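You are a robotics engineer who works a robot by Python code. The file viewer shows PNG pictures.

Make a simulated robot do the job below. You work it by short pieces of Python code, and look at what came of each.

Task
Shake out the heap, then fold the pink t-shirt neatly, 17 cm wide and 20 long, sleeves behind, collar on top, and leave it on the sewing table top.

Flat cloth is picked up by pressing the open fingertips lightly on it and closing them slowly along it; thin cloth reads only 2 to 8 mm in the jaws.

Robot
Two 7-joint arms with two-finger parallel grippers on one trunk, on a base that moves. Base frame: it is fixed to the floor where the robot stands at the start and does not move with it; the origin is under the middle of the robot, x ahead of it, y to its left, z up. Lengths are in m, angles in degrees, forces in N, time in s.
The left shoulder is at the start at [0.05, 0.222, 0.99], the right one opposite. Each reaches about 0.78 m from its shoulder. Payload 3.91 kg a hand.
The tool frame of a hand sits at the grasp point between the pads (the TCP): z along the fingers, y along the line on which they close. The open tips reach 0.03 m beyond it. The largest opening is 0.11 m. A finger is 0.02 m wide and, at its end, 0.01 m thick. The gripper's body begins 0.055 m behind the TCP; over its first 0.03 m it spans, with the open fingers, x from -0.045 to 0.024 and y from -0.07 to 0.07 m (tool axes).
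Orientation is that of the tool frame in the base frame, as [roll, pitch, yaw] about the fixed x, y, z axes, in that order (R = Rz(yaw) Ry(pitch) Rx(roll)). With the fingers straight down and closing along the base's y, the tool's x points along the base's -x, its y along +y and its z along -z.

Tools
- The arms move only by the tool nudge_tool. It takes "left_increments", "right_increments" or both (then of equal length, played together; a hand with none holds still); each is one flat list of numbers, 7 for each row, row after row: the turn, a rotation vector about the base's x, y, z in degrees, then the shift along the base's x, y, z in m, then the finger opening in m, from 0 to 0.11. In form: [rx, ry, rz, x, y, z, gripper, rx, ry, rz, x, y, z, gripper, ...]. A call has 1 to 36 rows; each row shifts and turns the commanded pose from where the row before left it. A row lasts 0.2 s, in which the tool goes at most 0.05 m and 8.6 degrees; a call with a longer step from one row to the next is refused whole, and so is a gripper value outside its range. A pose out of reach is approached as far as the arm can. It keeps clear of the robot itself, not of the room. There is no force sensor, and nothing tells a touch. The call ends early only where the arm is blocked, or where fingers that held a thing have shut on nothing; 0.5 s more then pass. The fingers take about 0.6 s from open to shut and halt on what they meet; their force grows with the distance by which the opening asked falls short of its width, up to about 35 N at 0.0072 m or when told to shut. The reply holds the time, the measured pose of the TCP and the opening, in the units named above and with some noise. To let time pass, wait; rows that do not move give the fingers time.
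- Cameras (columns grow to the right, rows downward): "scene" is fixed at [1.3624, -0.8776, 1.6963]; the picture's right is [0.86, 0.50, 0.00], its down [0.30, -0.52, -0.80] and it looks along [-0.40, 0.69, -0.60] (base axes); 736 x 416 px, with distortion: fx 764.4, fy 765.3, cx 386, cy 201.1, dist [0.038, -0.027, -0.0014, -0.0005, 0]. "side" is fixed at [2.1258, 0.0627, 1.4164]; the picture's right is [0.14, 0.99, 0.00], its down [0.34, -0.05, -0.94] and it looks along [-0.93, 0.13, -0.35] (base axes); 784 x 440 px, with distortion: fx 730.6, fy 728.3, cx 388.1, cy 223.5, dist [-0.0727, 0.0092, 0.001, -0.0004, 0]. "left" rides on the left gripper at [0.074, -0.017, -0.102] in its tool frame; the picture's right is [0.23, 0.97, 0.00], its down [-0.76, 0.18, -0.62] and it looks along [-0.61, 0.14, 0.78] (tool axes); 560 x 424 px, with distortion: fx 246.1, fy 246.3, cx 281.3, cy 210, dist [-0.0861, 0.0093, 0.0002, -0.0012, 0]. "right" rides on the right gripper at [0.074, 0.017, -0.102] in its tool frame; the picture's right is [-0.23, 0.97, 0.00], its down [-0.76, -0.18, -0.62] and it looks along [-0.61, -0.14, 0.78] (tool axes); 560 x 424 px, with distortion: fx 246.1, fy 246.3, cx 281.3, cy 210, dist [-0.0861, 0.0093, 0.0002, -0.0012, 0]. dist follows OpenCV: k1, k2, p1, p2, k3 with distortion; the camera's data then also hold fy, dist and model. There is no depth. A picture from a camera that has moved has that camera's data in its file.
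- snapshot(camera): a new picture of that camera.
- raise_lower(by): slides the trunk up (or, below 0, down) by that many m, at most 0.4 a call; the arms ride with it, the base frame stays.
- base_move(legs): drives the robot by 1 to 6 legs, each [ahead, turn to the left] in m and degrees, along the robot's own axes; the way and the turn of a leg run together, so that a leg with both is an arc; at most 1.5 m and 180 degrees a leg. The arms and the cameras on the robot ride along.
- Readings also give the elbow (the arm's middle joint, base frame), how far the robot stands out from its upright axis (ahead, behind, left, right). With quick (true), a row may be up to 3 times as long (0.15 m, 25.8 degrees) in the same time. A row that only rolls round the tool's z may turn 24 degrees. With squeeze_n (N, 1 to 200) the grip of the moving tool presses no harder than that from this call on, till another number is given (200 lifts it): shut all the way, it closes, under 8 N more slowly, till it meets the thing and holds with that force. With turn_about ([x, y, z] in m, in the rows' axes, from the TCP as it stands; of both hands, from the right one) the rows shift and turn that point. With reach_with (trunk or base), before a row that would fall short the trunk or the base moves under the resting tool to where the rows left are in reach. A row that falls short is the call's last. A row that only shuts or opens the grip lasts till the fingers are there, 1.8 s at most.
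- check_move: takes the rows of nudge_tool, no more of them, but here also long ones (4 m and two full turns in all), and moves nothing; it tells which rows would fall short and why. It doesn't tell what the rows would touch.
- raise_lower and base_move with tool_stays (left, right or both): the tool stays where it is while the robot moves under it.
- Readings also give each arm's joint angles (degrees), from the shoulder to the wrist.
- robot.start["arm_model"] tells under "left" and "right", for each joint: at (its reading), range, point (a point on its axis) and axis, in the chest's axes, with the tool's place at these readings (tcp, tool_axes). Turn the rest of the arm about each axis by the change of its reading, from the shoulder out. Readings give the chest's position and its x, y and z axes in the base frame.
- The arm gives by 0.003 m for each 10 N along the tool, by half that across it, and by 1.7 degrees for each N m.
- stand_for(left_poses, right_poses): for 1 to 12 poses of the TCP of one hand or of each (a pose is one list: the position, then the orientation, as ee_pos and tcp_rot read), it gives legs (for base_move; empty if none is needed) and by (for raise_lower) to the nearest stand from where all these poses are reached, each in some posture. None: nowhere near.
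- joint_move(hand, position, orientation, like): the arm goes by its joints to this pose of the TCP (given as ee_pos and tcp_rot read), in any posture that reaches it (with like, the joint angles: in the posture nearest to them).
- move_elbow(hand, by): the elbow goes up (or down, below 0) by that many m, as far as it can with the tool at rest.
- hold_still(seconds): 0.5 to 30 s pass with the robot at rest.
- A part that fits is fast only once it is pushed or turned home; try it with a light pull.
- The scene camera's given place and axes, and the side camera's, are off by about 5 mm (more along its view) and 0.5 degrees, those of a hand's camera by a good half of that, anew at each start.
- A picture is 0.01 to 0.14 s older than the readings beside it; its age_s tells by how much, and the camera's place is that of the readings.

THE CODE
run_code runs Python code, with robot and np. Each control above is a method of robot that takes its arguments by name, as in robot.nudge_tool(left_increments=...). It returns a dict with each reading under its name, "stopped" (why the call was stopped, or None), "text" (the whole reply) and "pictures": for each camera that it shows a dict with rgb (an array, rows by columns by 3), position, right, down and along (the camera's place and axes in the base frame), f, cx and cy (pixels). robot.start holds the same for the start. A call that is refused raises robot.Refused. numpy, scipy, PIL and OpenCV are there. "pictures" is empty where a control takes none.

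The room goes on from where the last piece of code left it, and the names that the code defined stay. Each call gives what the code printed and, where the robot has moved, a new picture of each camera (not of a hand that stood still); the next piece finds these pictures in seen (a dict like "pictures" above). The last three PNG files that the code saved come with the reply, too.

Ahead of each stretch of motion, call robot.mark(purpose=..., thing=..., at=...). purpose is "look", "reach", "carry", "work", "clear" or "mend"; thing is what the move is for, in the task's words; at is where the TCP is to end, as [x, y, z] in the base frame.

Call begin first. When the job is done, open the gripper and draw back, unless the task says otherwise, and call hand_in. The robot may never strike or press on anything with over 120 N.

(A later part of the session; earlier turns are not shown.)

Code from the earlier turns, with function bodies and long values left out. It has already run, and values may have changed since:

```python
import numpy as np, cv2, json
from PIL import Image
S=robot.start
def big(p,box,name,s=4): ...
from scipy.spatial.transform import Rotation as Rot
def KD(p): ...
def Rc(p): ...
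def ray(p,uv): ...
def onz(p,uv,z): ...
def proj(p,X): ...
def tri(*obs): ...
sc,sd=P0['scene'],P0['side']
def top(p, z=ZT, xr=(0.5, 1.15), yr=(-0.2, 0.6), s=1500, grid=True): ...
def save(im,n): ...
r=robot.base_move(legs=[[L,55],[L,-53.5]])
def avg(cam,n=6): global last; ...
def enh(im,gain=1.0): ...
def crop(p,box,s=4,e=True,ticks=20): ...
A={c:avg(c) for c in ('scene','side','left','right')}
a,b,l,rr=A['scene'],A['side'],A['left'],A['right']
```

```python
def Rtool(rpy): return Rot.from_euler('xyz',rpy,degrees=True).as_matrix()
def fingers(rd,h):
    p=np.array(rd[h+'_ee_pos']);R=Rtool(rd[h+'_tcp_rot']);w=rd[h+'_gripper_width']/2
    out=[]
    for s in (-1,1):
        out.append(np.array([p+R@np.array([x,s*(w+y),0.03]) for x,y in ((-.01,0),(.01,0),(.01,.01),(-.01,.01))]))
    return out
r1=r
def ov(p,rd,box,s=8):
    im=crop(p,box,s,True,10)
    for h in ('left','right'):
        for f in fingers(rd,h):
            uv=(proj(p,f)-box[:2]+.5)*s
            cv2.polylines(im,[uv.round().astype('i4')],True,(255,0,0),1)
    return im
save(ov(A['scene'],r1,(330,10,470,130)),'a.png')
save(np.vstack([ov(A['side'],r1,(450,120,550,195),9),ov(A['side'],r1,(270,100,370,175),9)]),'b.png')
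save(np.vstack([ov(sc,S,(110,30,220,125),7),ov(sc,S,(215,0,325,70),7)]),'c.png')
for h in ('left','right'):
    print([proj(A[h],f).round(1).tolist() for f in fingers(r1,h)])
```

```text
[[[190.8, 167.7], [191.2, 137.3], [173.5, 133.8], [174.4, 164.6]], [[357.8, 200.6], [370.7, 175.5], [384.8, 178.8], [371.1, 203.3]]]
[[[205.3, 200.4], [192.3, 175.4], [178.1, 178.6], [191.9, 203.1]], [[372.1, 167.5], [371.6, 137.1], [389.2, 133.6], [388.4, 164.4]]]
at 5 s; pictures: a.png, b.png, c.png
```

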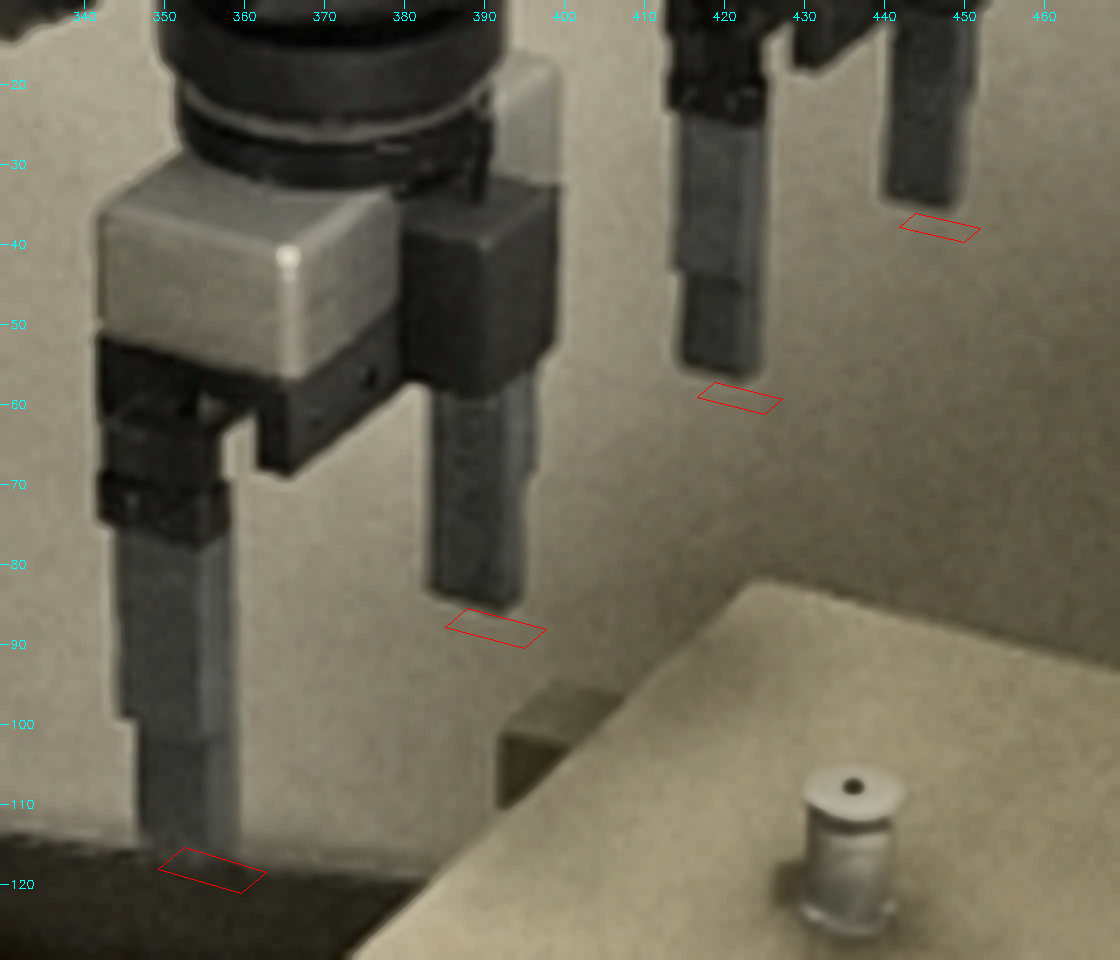

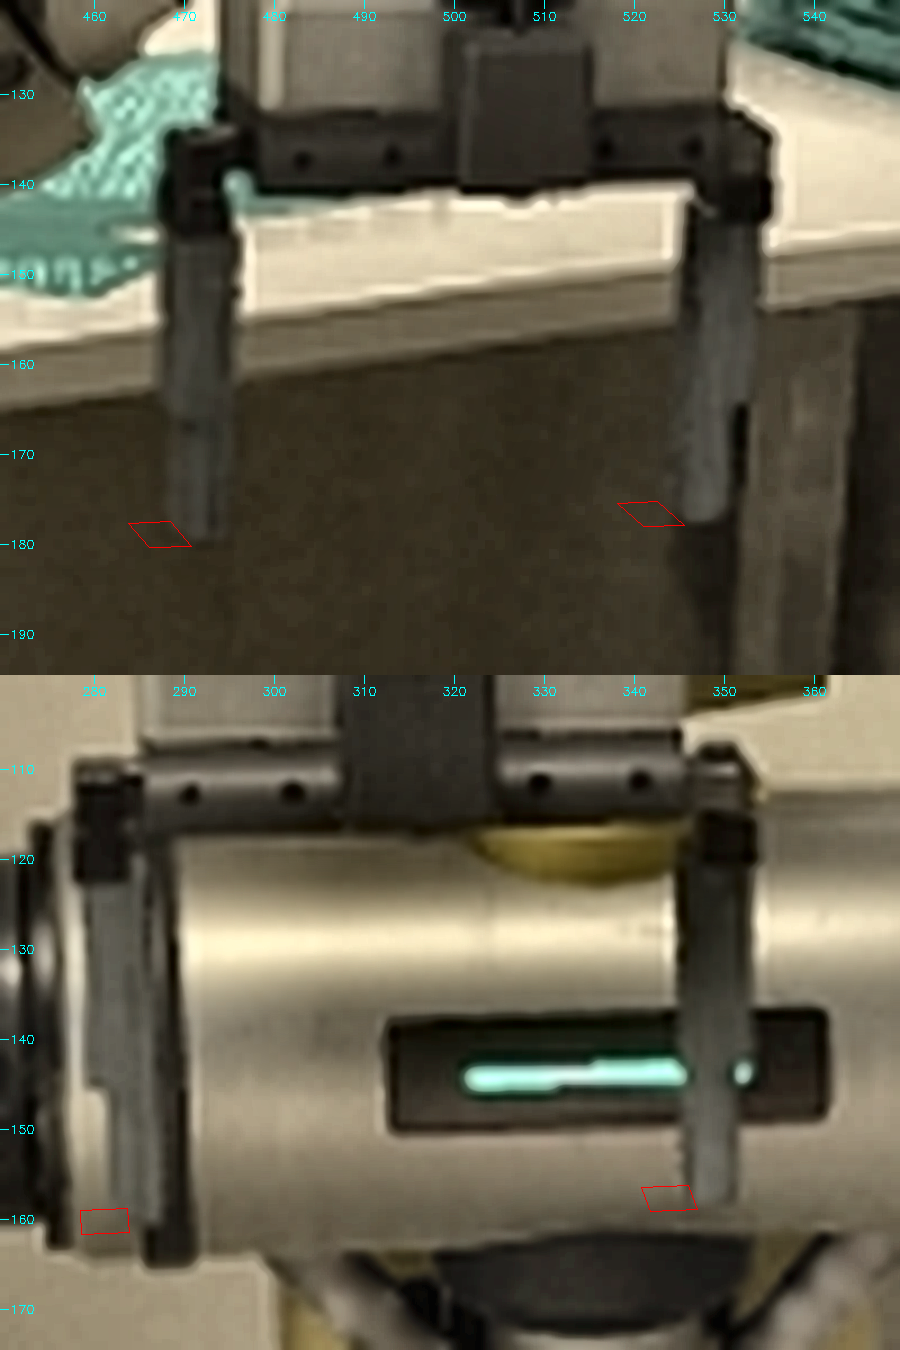

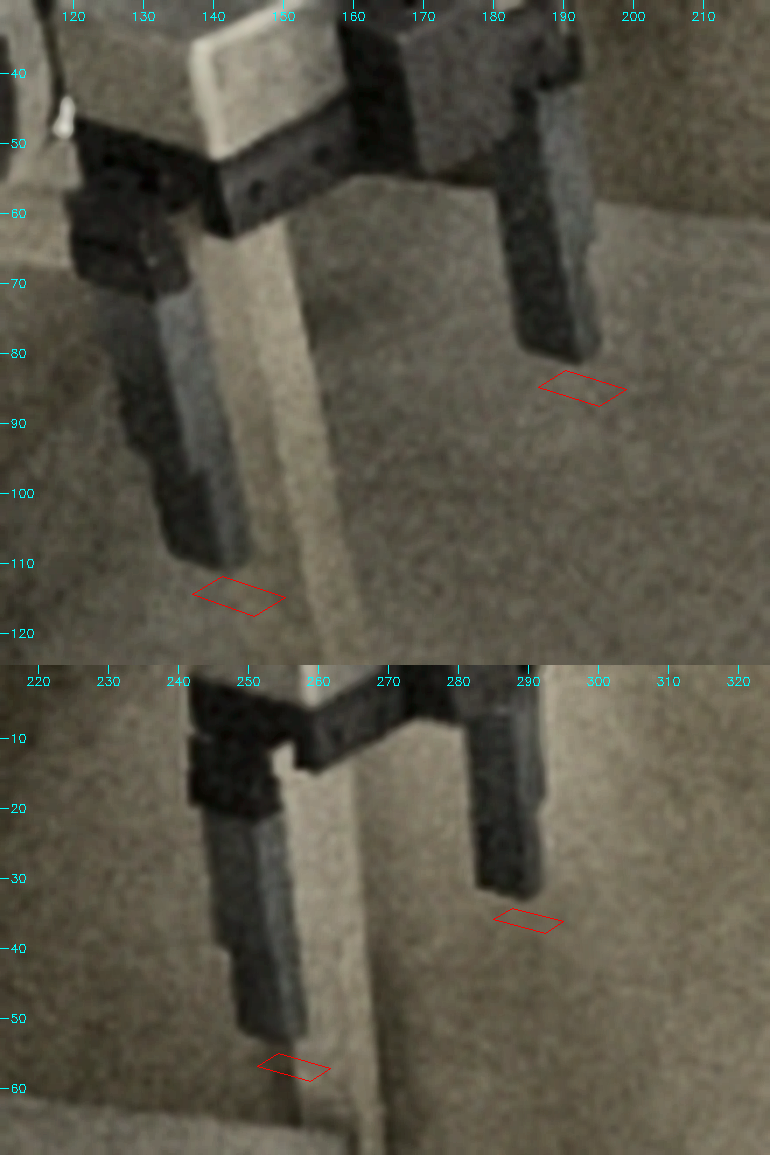

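```python
from scipy.optimize import least_squares
CAL={c:np.zeros(6) for c in ('scene','side','left','right')}
def cal(p,c,x=None):
    x=CAL[c] if x is None else x
    R0=Rc(p); q=dict(p); q['position']=np.array(p['position'])+x[3:]@R0
    R=Rot.from_rotvec(x[:3]).as_matrix()@R0; q['right'],q['down'],q['along']=R; return q
def fc(rd,h): return [f.mean(0) for f in fingers(rd,h)]
KN=[('scene',a,fc(r1,'right')[1],None)]
def pick(p,rd,h,uv):
    F=fc(rd,h); return min(F,key=lambda X:np.linalg.norm(proj(p,X)[0]-uv))
KN=[]
for c,p,rd,h,uv in [('scene',a,r1,'right',(388.8,83.8)),('scene',a,r1,'left',(419.3,55)),('scene',a,r1,'left',(444.5,33.8)),
   ('scene',sc,S,'right',(139.5,109)),('scene',sc,S,'right',(189.3,79.4)),('scene',sc,S,'left',(253.5,51.8)),('scene',sc,S,'left',(287.2,31.4)),
   ('side',b,r1,'left',(471.3,178.3)),('side',b,r1,'left',(527,176.2)),('side',b,r1,'right',(284.9,159)),('side',b,r1,'right',(348.2,156.7))]:
    KN.append((c,p,pick(p,rd,h,np.array(uv)),np.array(uv),0.8))
TIE=[]
for n,uv,s1,s2 in [('white',(307,110.8),(436.1,107.8),(508.3,250.6)),('blue',(330.6,196),(492.1,107),(556.5,269.2)),('pink',(297.2,225.3),(513.3,120.9),(552.7,283.6)),('yellow',(330.1,243),(535.2,111.3),(589.3,286.8)),('green',(320.3,262.8),(558.2,116.9),(601.5,299.1))]:
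    TIE.append((n,0.5,[('left',l,uv),('scene',a,s1),('side',b,s2)]))
TIE+= [('C2',1.2,[('right',rr,(280,24)),('scene',a,(344.5,213)),('side',b,(327.5,279))]),
('curl',1.5,[('right',rr,(343,89)),('scene',a,(402,188)),('side',b,(363,271))]),
('tip',1.5,[('right',rr,(425,92)),('left',l,(159,160)),('scene',a,(450,175)),('side',b,(433,292))]),
('tucked',1.5,[('right',rr,(298,60)),('scene',a,(370,212)),('side',b,(337,283))]),
('hemc',1.5,[('right',rr,(284,77)),('scene',a,(372,224)),('side',b,(324,290))]),
('nl',1.0,[('scene',a,(424.5,82.5)),('side',b,(562.5,246))]),('fl',1.0,[('scene',a,(631.5,137)),('side',b,(677,358))]),
('clamp1',1.0,[('scene',a,(184.3,344)),('side',b,(128,282))])]
def bundle():
    cs=list(CAL); X0=[tri(*[(cal(p,c),uv) for c,p,uv in o])[0] for n,s,o in TIE]
    def f(x):
        cx={c:x[6*i:6*i+6] for i,c in enumerate(cs)}; res=[]
        for c in cs:
            k=1 if c in('scene','side') else .6
            res+=list(cx[c]/(k*np.array([.007,.007,.007,.005,.005,.009])))
        for c,p,X,uv,s in KN: res+=list((proj(cal(p,c,cx[c]),X)[0]-uv)/s)
        for i,(n,s,o) in enumerate(TIE):
            for c,p,uv in o: res+=list((proj(cal(p,c,cx[c]),x[24+3*i:27+3*i])[0]-uv)/s)
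        return np.array(res)
    o=least_squares(f,np.r_[np.concatenate([CAL[c] for c in cs]),np.ravel(X0)],loss='soft_l1',x_scale=0.005)
    for i,c in enumerate(cs): CAL[c]=o.x[6*i:6*i+6]; print(c,np.degrees(CAL[c][:3]).round(2),(CAL[c][3:]*1e3).round(1))
    for n,s,ob in TIE: print(n,tri(*[(cal(p,c),uv) for c,p,uv in ob]))
    print([ (proj(cal(p,c),X)[0]-uv).round(1).tolist() for c,p,X,uv,s in KN])
bundle()
```

```text
scene [ 0.24 -0.3   0.34] [-0.9  1.3  0.7]
side [-0.    0.27  0.07] [-1.5  1.3  6.1]
left [-0.16  0.13  0.14] [-2.9 -2.3  2.7]
right [-0.04 -0.08  0.03] [ 1.1 -1.  -0.7]
white (array([0.6893, 0.5182, 0.8031]), [array([-0. ,  0.1]), array([-0.1,  0. ]), array([ 0., -0.])])
blue (array([0.799 , 0.5891, 0.8024]), [array([0.1, 0.1]), array([-0. ,  0.1]), array([-0. , -0.1])])
pink (array([0.866 , 0.5568, 0.8027]), [array([ 0.1, -0.2]), array([0.3, 0. ]), array([-0.2, -0.1])])
yellow (array([0.892 , 0.6231, 0.8028]), [array([-0.2, -0.2]), array([ 0.1, -0.3]), array([0. , 0.1])])
green (array([0.9466, 0.6251, 0.8028]), [array([ 0.1, -0. ]), array([ 0.1, -0. ]), array([-0.1, -0. ])])
C2 (array([0.6908, 0.1213, 0.7601]), [array([0.3, 0.3]), array([-0.3,  0.2]), array([ 0.1, -0.2])])
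curl (array([0.7834, 0.1894, 0.8149]), [array([-0.7,  0. ]), array([ 0.1, -0.4]), array([0.3, 0.2])])
tip (array([0.8196, 0.3279, 0.7748]), [array([ 0.3, -1.6]), array([-1.5,  2.3]), array([-1. ,  0.1]), array([1.1, 1. ])])
tucked (array([0.7405, 0.1378, 0.772 ]), [array([0.6, 0.1]), array([-0.2, -0. ]), array([-0.3,  0.1])])
hemc (array([0.7602, 0.1114, 0.7673]), [array([-0.1,  0.6]), array([-0.5,  0.2]), array([ 0.5, -0.1])])
nl (array([0.5695, 0.6908, 0.7565]), [array([ 0., -0.]), array([-0.,  0.])])
fl (array([1.1006, 0.7048, 0.7567]), [array([ 0. , -0.4]), array([-0.2,  0.5])])
clamp1 (array([ 0.6567, -0.3024,  0.7618]), [array([-0. , -0.2]), array([-0.1,  0.1])])
[[-0.2, 0.1], [-0.1, 0.4], [-0.1, 0.5], [0.3, -0.2], [-0.0, 0.1], [-0.1, 0.1], [-0.1, -0.2], [0.5, -0.1], [-0.4, -0.3], [0.1, 0.1], [-0.2, -0.1]]
at 5 s; pictures: none, as the robot has not moved
```

```python
ZT=0.758
from scipy.spatial.transform import Slerp
from scipy.interpolate import CubicSpline, PchipInterpolator
R0=Rot.from_euler('xyz',[180,0,180],degrees=True)
def ori(yaw=0,tilt=0,tdir=None):
    # yaw about z from nominal; tilt: fingers lean toward heading tdir (default: heading yaw)
    tdir=yaw if tdir is None else tdir
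    ax=np.array([np.sin(np.radians(tdir)),-np.cos(np.radians(tdir)),0])
    return Rot.from_rotvec(ax*np.radians(tilt))*Rot.from_euler('z',yaw,degrees=True)*R0
CMD={}
def sync(rd,hs=('left','right')):
    for h in hs: CMD[h]=[np.array(rd[h+'_ee_pos']),Rot.from_euler('xyz',rd[h+'_tcp_rot'],degrees=True),CMD[h][2] if h in CMD else 0.11]
sync(r1); RD=r1
def tip2tcp(tip,R): return np.array(tip,float)-R.apply([0,0,0.03])
def tipof(h,rd=None):
    rd=rd or RD; return np.array(rd[h+'_ee_pos'])+Rtool(rd[h+'_tcp_rot'])@[0,0,0.03]
def ctip(h): return CMD[h][0]+CMD[h][1].apply([0,0,0.03])
def path(h,wps,ease=True):
    # wps: (n_rows, tip position or None, Rot or None, grip or None); smooth through the waypoints
    ts=[0];Ps=[ctip(h)];Rs=[CMD[h][1]];Gs=[CMD[h][2]]
    for n,p,R,g in wps:
        ts.append(ts[-1]+n);Ps.append(Ps[-1] if p is None else np.array(p,float));Rs.append(Rs[-1] if R is None else R);Gs.append(Gs[-1] if g is None else g)
    t=np.arange(1,ts[-1]+1)
    if ease:
        P=PchipInterpolator([-1]+ts+[ts[-1]+1],[Ps[0]]+Ps+[Ps[-1]])(t); P=0.6*P+0.4*np.c_[[np.interp(t,ts,np.array(Ps)[:,i]) for i in range(3)]].T
    else: P=np.c_[[np.interp(t,ts,np.array(Ps)[:,i]) for i in range(3)]].T
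    RR=Slerp(ts,Rot.concatenate(Rs))(t); G=np.interp(t,ts,Gs)
    return [(P[i],RR[i],G[i]) for i in range(len(t))]
def rows(h,poses):
    p,R,g=CMD[h]; out=[]
    for tp,Q,G in poses:
        q=tip2tcp(tp,Q); out+=list(np.degrees((Q*R.inv()).as_rotvec()))+list(q-p)+[float(np.clip(G,0,0.11))]; p,R,g=q,Q,G
    return [float(v) for v in out],[p,R,g]
def show(r):
    for h in ('left','right'):
        print(h,'tip',tipof(h,r).round(4),'cmd',ctip(h).round(4),'rot',r[h+'_tcp_rot'],'w',r[h+'_gripper_width'],'elb',r[h+'_elbow'],'q',r[h+'_joint angles'])
    print('t',r['time_s'],'chest',r['chest position'],'stopped',r['stopped'])
def play(L=None,R=None,check=False,quiet=False,**kw):
    global RD
    args={};ends={}
    n=max(len(L or []),len(R or []))
    for h,ps in (('left',L),('right',R)):
        if ps:
            ps=list(ps)+[ps[-1]]*(n-len(ps)); args[h+'_increments'],ends[h]=rows(h,ps)
    if check:
        for k,v in args.items():
            m=np.array(v).reshape(-1,7); print(k,n,'max step',np.linalg.norm(m[:,3:6],axis=1).max().round(3),np.linalg.norm(m[:,:3],axis=1).max().round(1))
        c=robot.check_move(**args); print(c['text']); return c
    r=robot.nudge_tool(**args,**kw); RD=r
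    for h in ends: CMD[h]=ends[h]
    if r['stopped']: print(r['text']); sync(r,list(ends))
    if not quiet: show(r)
    return r
def go(L=None,R=None,ease=True,**kw): return play(path('left',L,ease) if L else None,path('right',R,ease) if R else None,**kw)
def look(cs=('scene','side','left','right'),n=5): return {c:cal(avg(c,n),c) for c in cs}
L=[(8,(0.745,0.32,0.875),ori(0),None)]; R=[(8,(0.71,0.09,0.86),ori(0),None)]
go(L,R,check=True)
robot.mark(purpose="reach",thing="pink t-shirt",at=[0.71,0.09,0.89])
go(L,R)
B=look()
save(crop(B['right'],(200,0,520,240),4),'a.png'); save(crop(B['left'],(0,0,320,240),4),'b.png')
```

```text
left_increments 8 max step 0.033 0.1
right_increments 8 max step 0.032 0.1
every row is in reach
left tip [0.7463 0.3196 0.8743] cmd [0.745 0.32  0.875] rot [180.0, 0.0, -179.9] w 0.1099 elb [0.564, 0.537, 1.144] q [-51.2, 146.8, 58.1, 99.6, 120.5, -78.1, 53.7]
right tip [0.7103 0.0896 0.8593] cmd [0.71 0.09 0.86] rot [-179.9, 0.0, -179.9] w 0.1099 elb [0.57, -0.139, 1.187] q [135.9, 19.2, -128.7, 104.8, -49.4, 65.5, -118.3]
t 7.4 chest [0.3092, 0.1642, 0.9903] stopped None
at 7 s; pictures: scene, right, left, side, a.png, b.png
```

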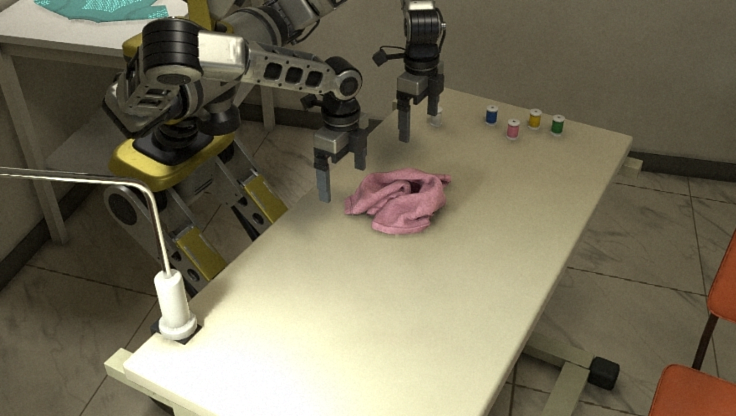

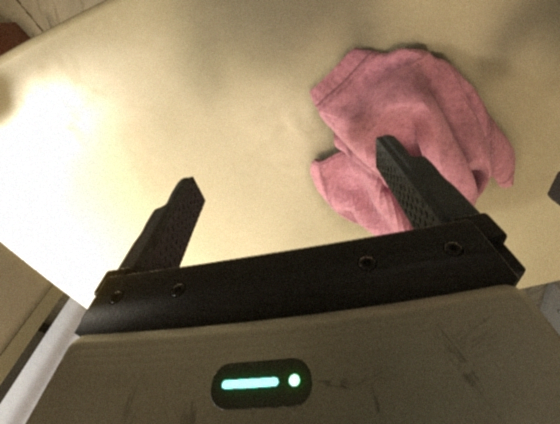

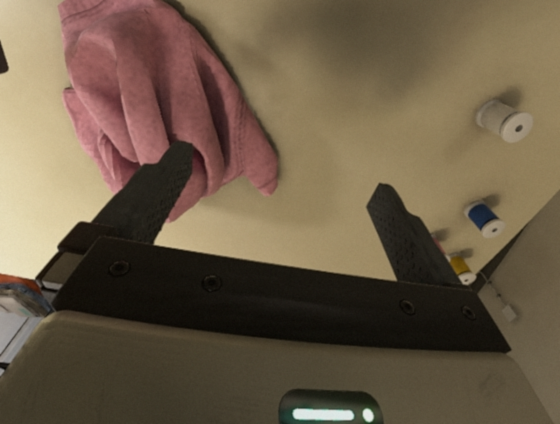

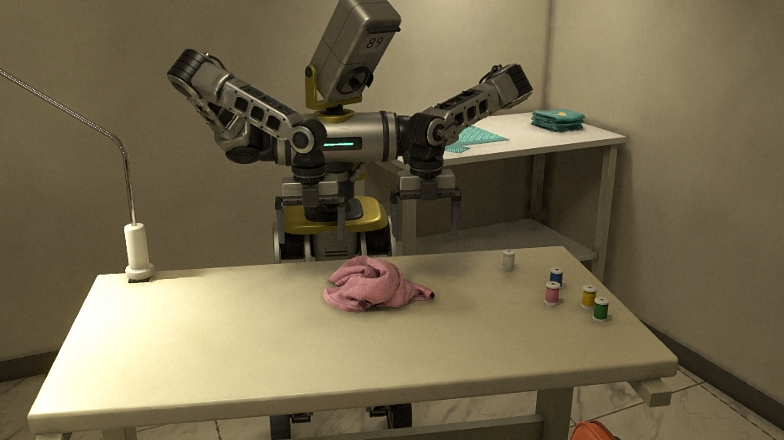

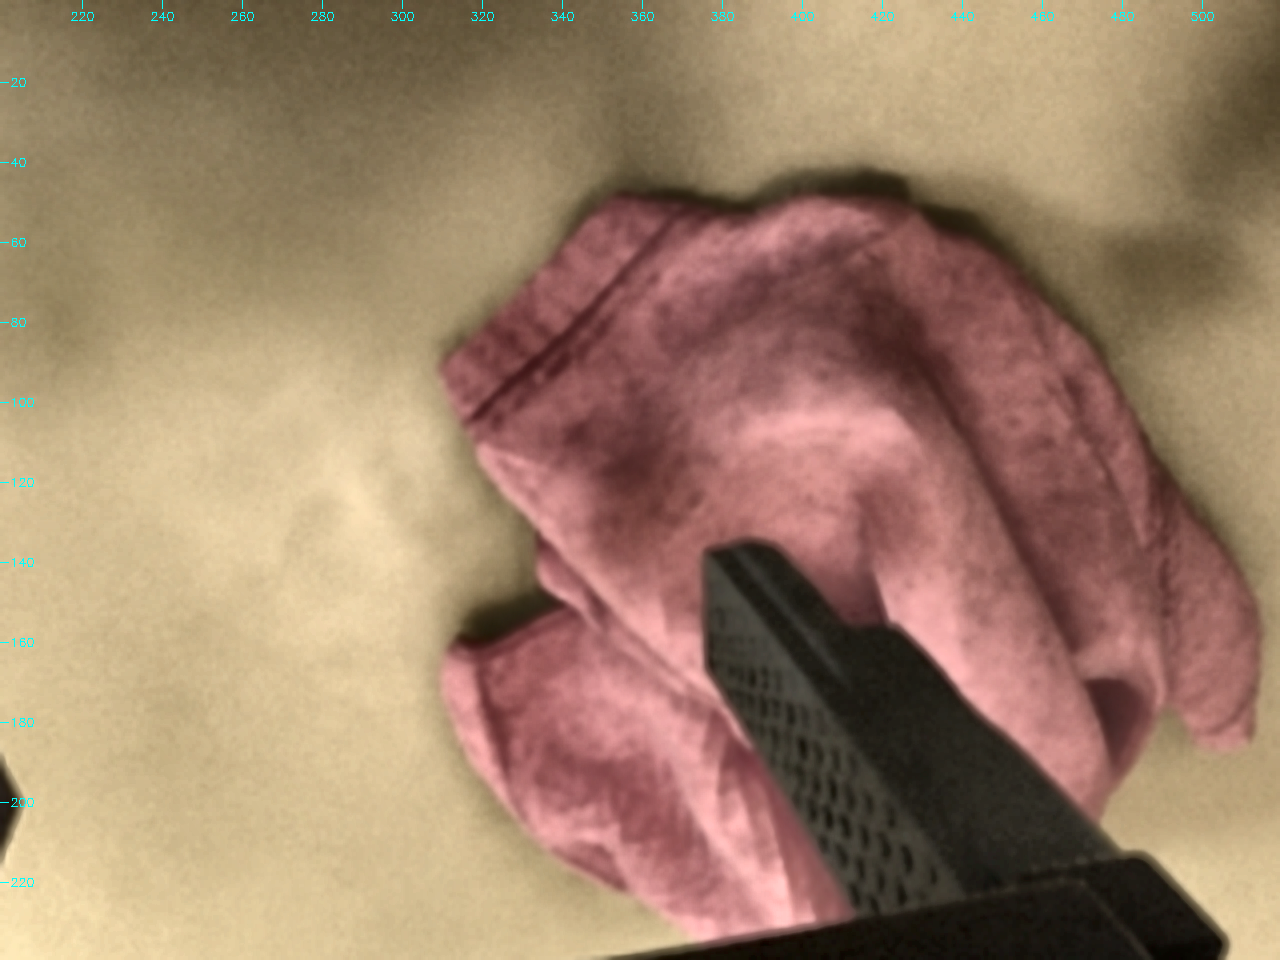

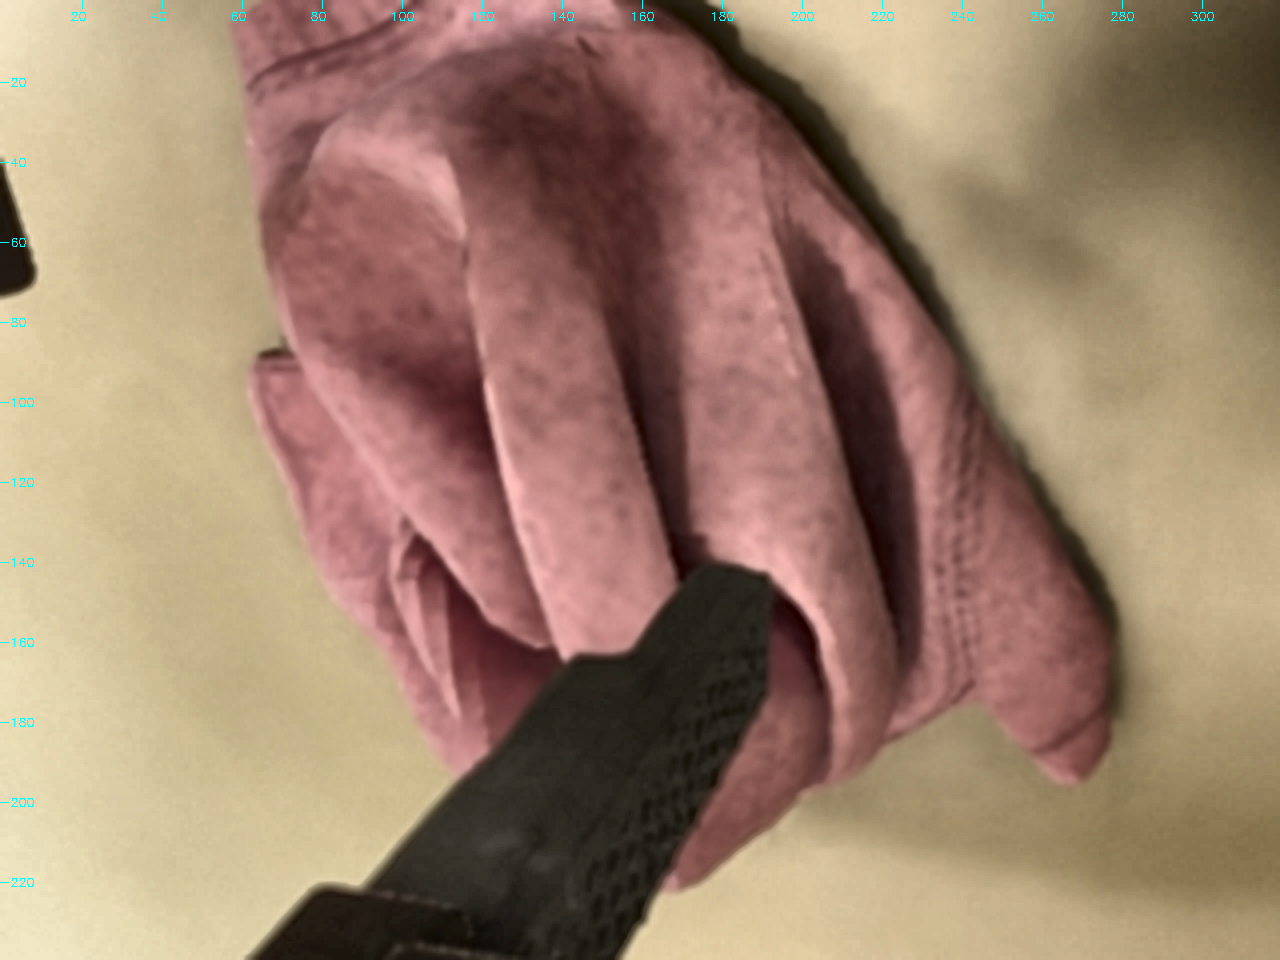

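```python
Ac={c:cal(A[c],c) for c in A}
from scipy.ndimage import gaussian_filter as gf
def sweep(ps,xr,yr,zs,s=1000,win=5,pairs=None):
    vol=[]
    gs=[]
    for p in ps:
        q=dict(p); g=np.log(p['rgb'].astype('f4').mean(2)+8); g[p['rgb'][...,0]<1.12*p['rgb'][...,1].astype(float)]=np.nan
        q['rgb']=g; gs.append(q)
    for z in zs:
        ims=[top(q,z,xr,yr,s,False) for q in gs]; N=[];V=[]
        for im in ims:
            v=np.isfinite(im)&(im>0); im=np.where(v,im,0); m=gf(im,3)/(gf(v*1.,3)+1e-6); d=np.where(v,im-m,0); N.append(d/np.sqrt(gf(d*d,win)+1e-5)); V.append(v)
        sc_=0
        for i in range(len(N)):
            for j in range(i):
                if pairs is None or (j,i) in pairs: sc_=sc_+gf(N[i]*N[j],win)
        vol.append(sc_)
    vol=np.array(vol); return np.array(zs)[vol.argmax(0)],vol.max(0)
xr=(0.64,0.88);yr=(0.08,0.36)
H,Cf=sweep([Ac['right'],B['right'],Ac['left'],B['left'],Ac['scene'],Ac['side']],xr,yr,np.arange(0.755,0.84,0.002),win=4)
print('     ',' '.join('%3d'%round(100*(yr[1]-j/1000)) for j in range(0,H.shape[1],10)))
for i in range(0,H.shape[0],10): print('%.2f '%(xr[1]-i/1000),' '.join('%3d'%round((H[i,j]-ZT)*1000) if Cf[i,j]>0.9 else '  .' for j in range(0,H.shape[1],10)))
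save(enh(top(Ac['right'],0.80,xr,yr,3500)),'a.png')
save(crop(B['scene'],(335,160,455,240),10),'b.png')
```

```text
36  35  34  33  32  31  30  29  28  27  26  25  24  23  22  21  20  19  18  17  16  15  14  13  12  11  10   9
0.88    9   7   7   9   .   .  19   9   9   9   .  -3   .   .   .   .   .   .   .   .   .   .  79   .   .   .   .   .
0.87    .   .   .   .   .   .   .   .   .   .   .   3   .   .   .   .   .   .   .   .   .   .   .   .   .   .   .   .
0.86    .   .   .   .   .   .   .   .   .   .   .   1   .   .  45   .  31  27  31   .   .   .   .   .   .   .   .   .
0.85    .   .   .   .   .   .   .   .  -1   .   .  25   .   7   7  69  35  25  47  29  13   5   .   .   .   .   .   .
0.84    .   .   .   .  -1   1  11   1   3  17  19   .  19  75   .   .  21  17  -1  33  31  13  13  19   .   .   .   .
0.83    .   .   .   .   5   .  33  39   3  23  19   1   9  75  57   .  53   9  -3  39  43  13  13  15   1   .   .   .
0.82    .   .   .   .  17  11  33  35   9  25  51  13  27  77  27  71  35  59  13   5  41  27  25   7  17   .   .   .
0.81    .  -3   .  13  19  25  33  35  21  25  53  61  33  75  79  73  79  57  57   5  41  41  29  23   1   .   .   .
0.80    .   .   .  13  13  25  27  27   .  23  57  57   .  81  55  73  31  55  63   9  33  23  15  25  13   .   .   .
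0.79    .   .  19  11  11  19  23  45  21  23  59  59  23   .  23  77  71  59  59  55  65  15  11  11   9   9   .   .
0.78    .   .   .  11  11  13  19  27  27  25  61  61   9  27  61  77  19  69  59  43  67  15  13  19  11   9   .   .
0.77    .   .   .  -3  11  13  19  25  25  17  63  63  67  19   1  61   1   7  49  41  25  15   9  11  11   9   .   .
0.76    .   .  55  47  -3  11  11  23  23  19  33  65  67  47  -1   5  71  -3  -3  57  59  25  13  51  -1   .   .   .
0.75   27  15   .   .   .   9  11  11  13  29  31  31  69  71  15   7  71  43  73  53  53  33  11  11   5   3   .   .
0.74    .   .  35   .  -1   3   9  13  13  27  63  43  -3  65  65  17  65  65  55  53  51  33  21   .   .   .   .   .
0.73    .   .   .   .   .  -3  77  -1  13  13   1  17  45  47  63  55  65  29  27  49  49  13   7  11   .   .   .   .
0.72    .   .   .   .   .   .   .  -3  17  13  23  37  37  43  11  11  69  41  51  29   .   .  23  11   9   .   .   .
0.71   -3   .   .   .   .   3   .   9  11  31  15  27  35  29  29  57  33  65   .  51  49  43  23  15   9   .   .   .
0.70    .   .   .  55  -1   7   9   7   .  15  15  15  11  33  29  31  59  65  51  15  29  25   9   9  13   .   .   .
0.69    .   .   .   .   .   .   .   .  45  39  29  11  17  21  29  31  47  11  15  15  13   3   7   1   5   .   .   .
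0.68    .   .   .   .   .   .   .   .   .   7  31   1  15  15  17  21   .  11   5   5   7   5  17   1   .   .   .   .
0.67    .   .   .   .   .   .   .   .   .   .   .  11  -1   .   .   .   .   .  21   .   .   .   .   .   .   .   .   .
0.66    .   .   .   .   .   .   .   .   .   .   .   .   .   .   .   .   .   .   .   .   .   .   .   .   .   .   .   .
0.65    .   .   .   .   .   .   .   .   .   .   .   .   .   .   .   .   .   .   .   .   .   .   .   .   .   .   .   .
at 7 s; pictures: a.png, b.png
```

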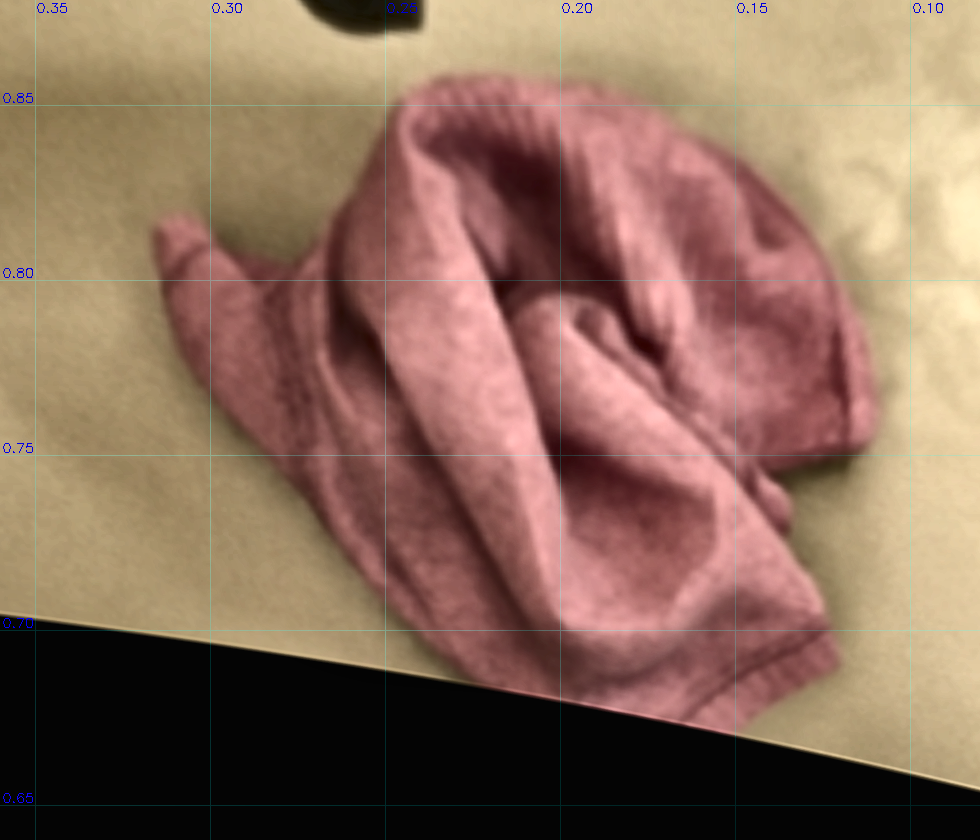

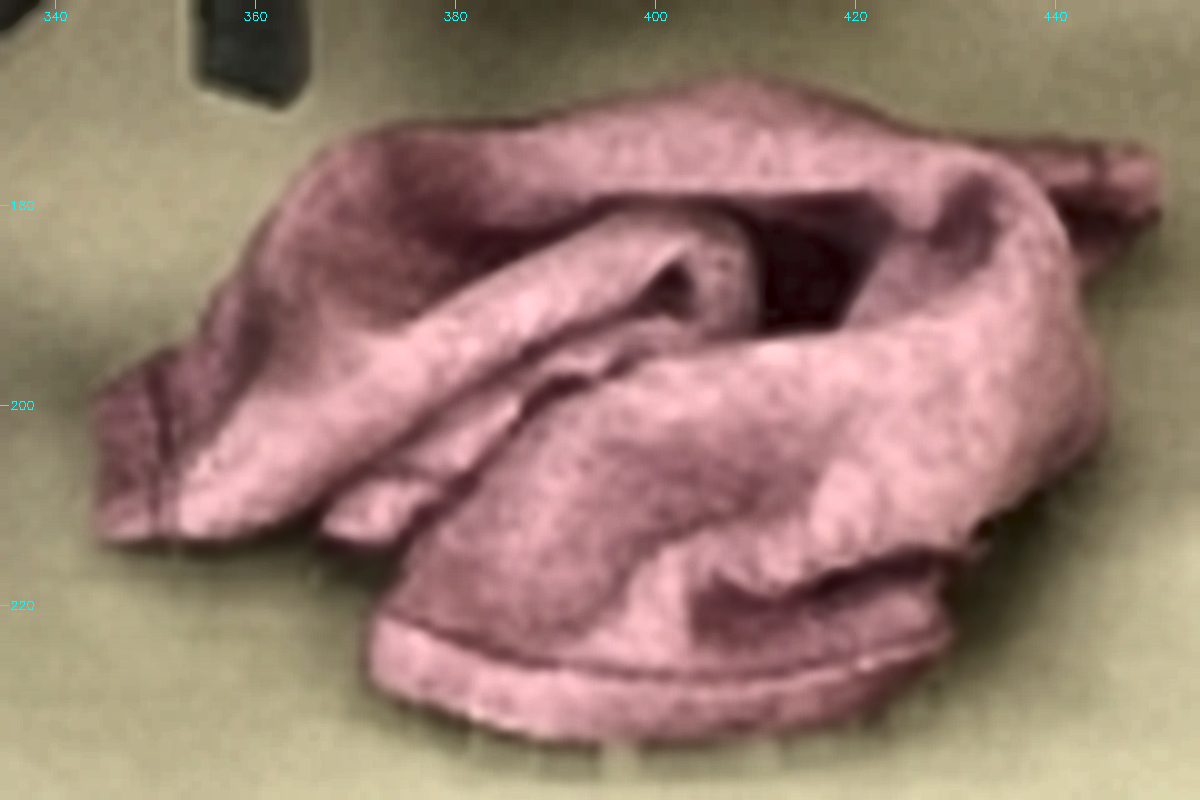

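```python
R=[(6,(0.757,0.171,0.845),ori(42),0.042),(4,(0.758,0.173,0.795),None,None)]
L=[(6,(0.745,0.345,0.865),ori(47),0.06)]
c=go(L,R,check=True)
if 'every row is in reach' in c['text']:
    robot.mark(purpose="reach",thing="pink t-shirt, right shoulder",at=[0.758,0.173,0.825])
    go(L,R)
    C=look(n=3)
    save(crop(C['right'],(160,60,420,260),4),'a.png'); save(crop(C['scene'],(335,150,455,240),9),'b.png')
```

```text
left_increments 10 max step 0.006 7.8
right_increments 10 max step 0.02 7.0
every row is in reach
left tip [0.7454 0.3446 0.8652] cmd [0.745 0.345 0.865] rot [-180.0, 0.0, -133.2] w 0.0599 elb [0.552, 0.55, 1.146] q [-48.8, 144.2, 53.0, 101.4, 120.7, -75.7, 97.0]
right tip [0.7583 0.1725 0.795 ] cmd [0.758 0.173 0.795] rot [-179.9, -0.2, -138.0] w 0.0422 elb [0.632, -0.066, 1.115] q [116.7, 5.4, -121.2, 84.5, -58.2, 67.8, -156.3]
t 9.9 chest [0.3091, 0.1641, 0.9902] stopped None
at 10 s; pictures: scene, right, left, side, a.png, b.png
```

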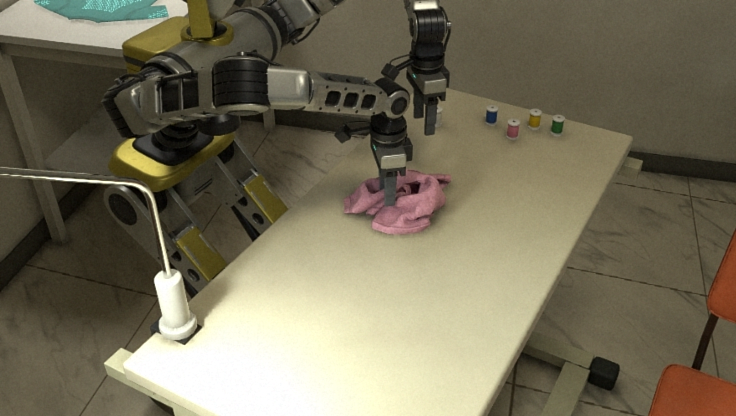

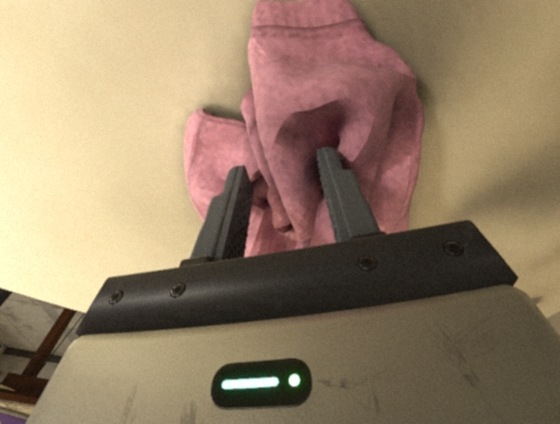

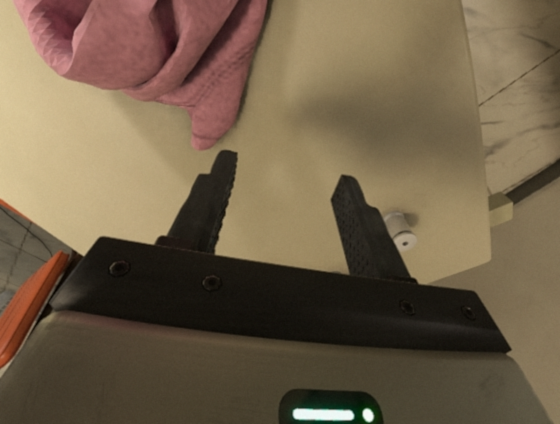

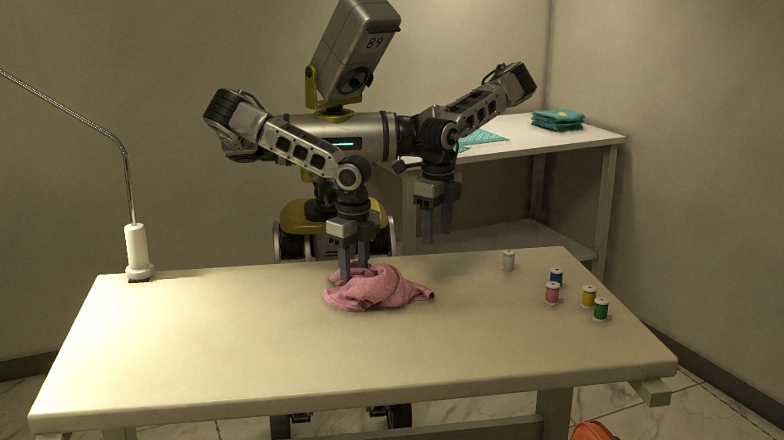

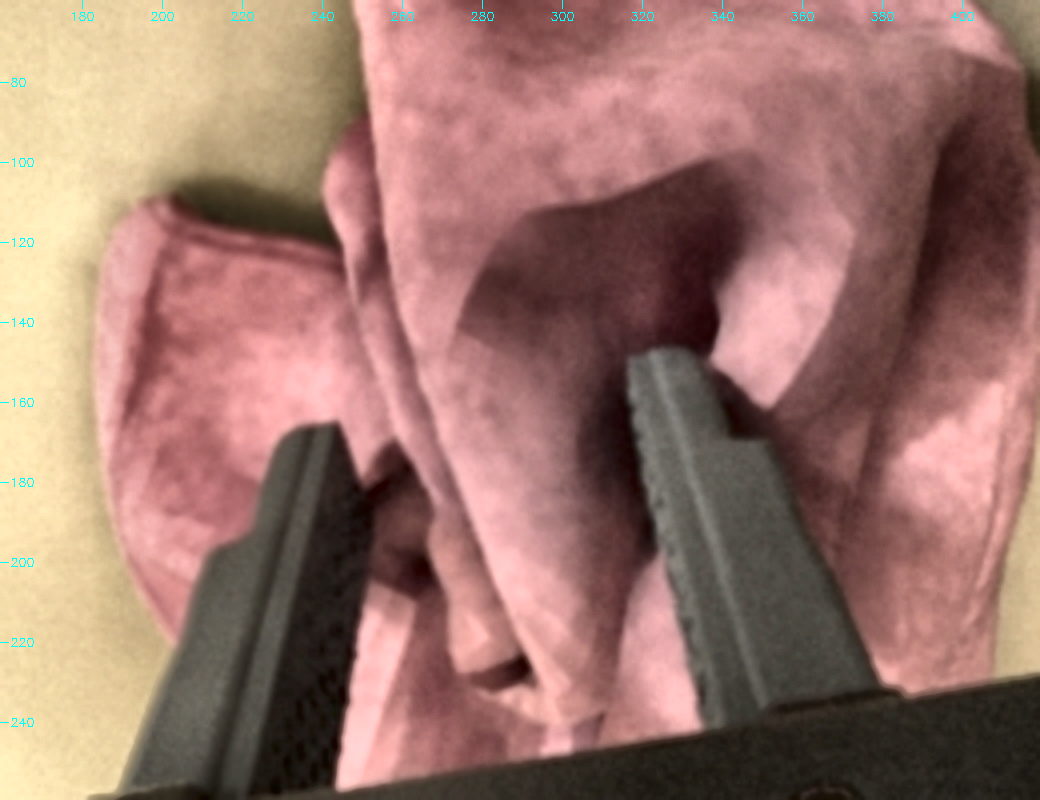

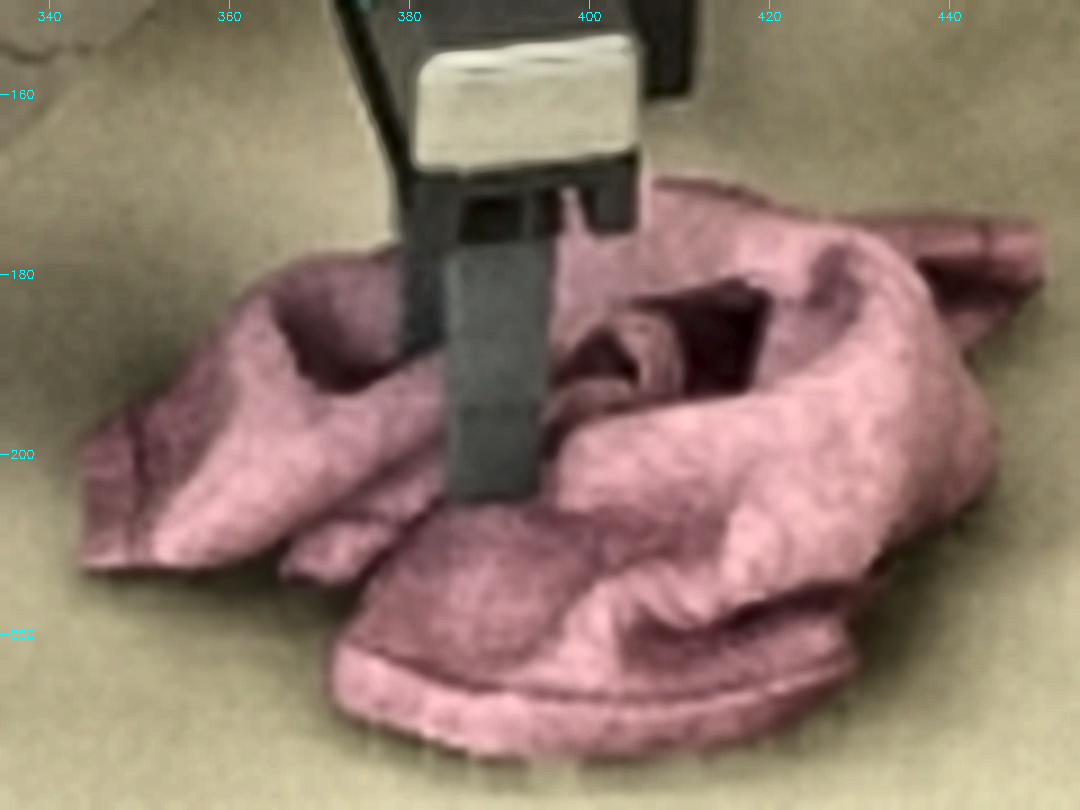

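```python
robot.mark(purpose="work",thing="pink t-shirt, pinch and open the heap",at=[0.72,0.06,0.87])
go(R=[(2,(0.758,0.173,0.790),None,0.03),(3,None,None,0.0),(2,None,None,0.0)])
if RD['right_gripper_width']>0.0012:
    R=[(4,(0.765,0.15,0.845),ori(15),None),(8,(0.735,0.06,0.845),ori(-50),None)]
    go(R=R)
C=look(n=3)
save(crop(C['left'],(0,0,330,220),3),'a.png'); save(np.vstack([crop(C['scene'],(290,140,470,260),6),crop(C['side'],(270,225,450,325),6)]),'b.png')
```

```text
left tip [0.7454 0.3446 0.8652] cmd [0.745 0.345 0.865] rot [-180.0, 0.0, -133.2] w 0.0599 elb [0.552, 0.55, 1.146] q [-48.8, 144.2, 53.0, 101.3, 120.7, -75.7, 97.0]
right tip [0.7583 0.1724 0.7897] cmd [0.758 0.173 0.79 ] rot [-179.9, -0.2, -138.1] w 0.0056 elb [0.633, -0.066, 1.112] q [116.2, 5.3, -121.5, 84.6, -58.7, 67.3, -156.0]
t 16.9 chest [0.3091, 0.1641, 0.9902] stopped None
left tip [0.7455 0.3446 0.8651] cmd [0.745 0.345 0.865] rot [-180.0, 0.0, -133.2] w 0.0599 elb [0.552, 0.55, 1.147] q [-48.9, 144.2, 53.0, 101.4, 120.7, -75.6, 97.0]
right tip [0.7349 0.0602 0.8446] cmd [0.735 0.06  0.845] rot [-179.9, -0.1, 130.0] w 0.0052 elb [0.581, -0.163, 1.162] q [130.6, 24.3, -128.0, 102.1, -55.3, 68.0, -71.1]
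t 19.8 chest [0.3092, 0.1641, 0.9909] stopped None
at 20 s; pictures: scene, right, side, a.png, b.png
```

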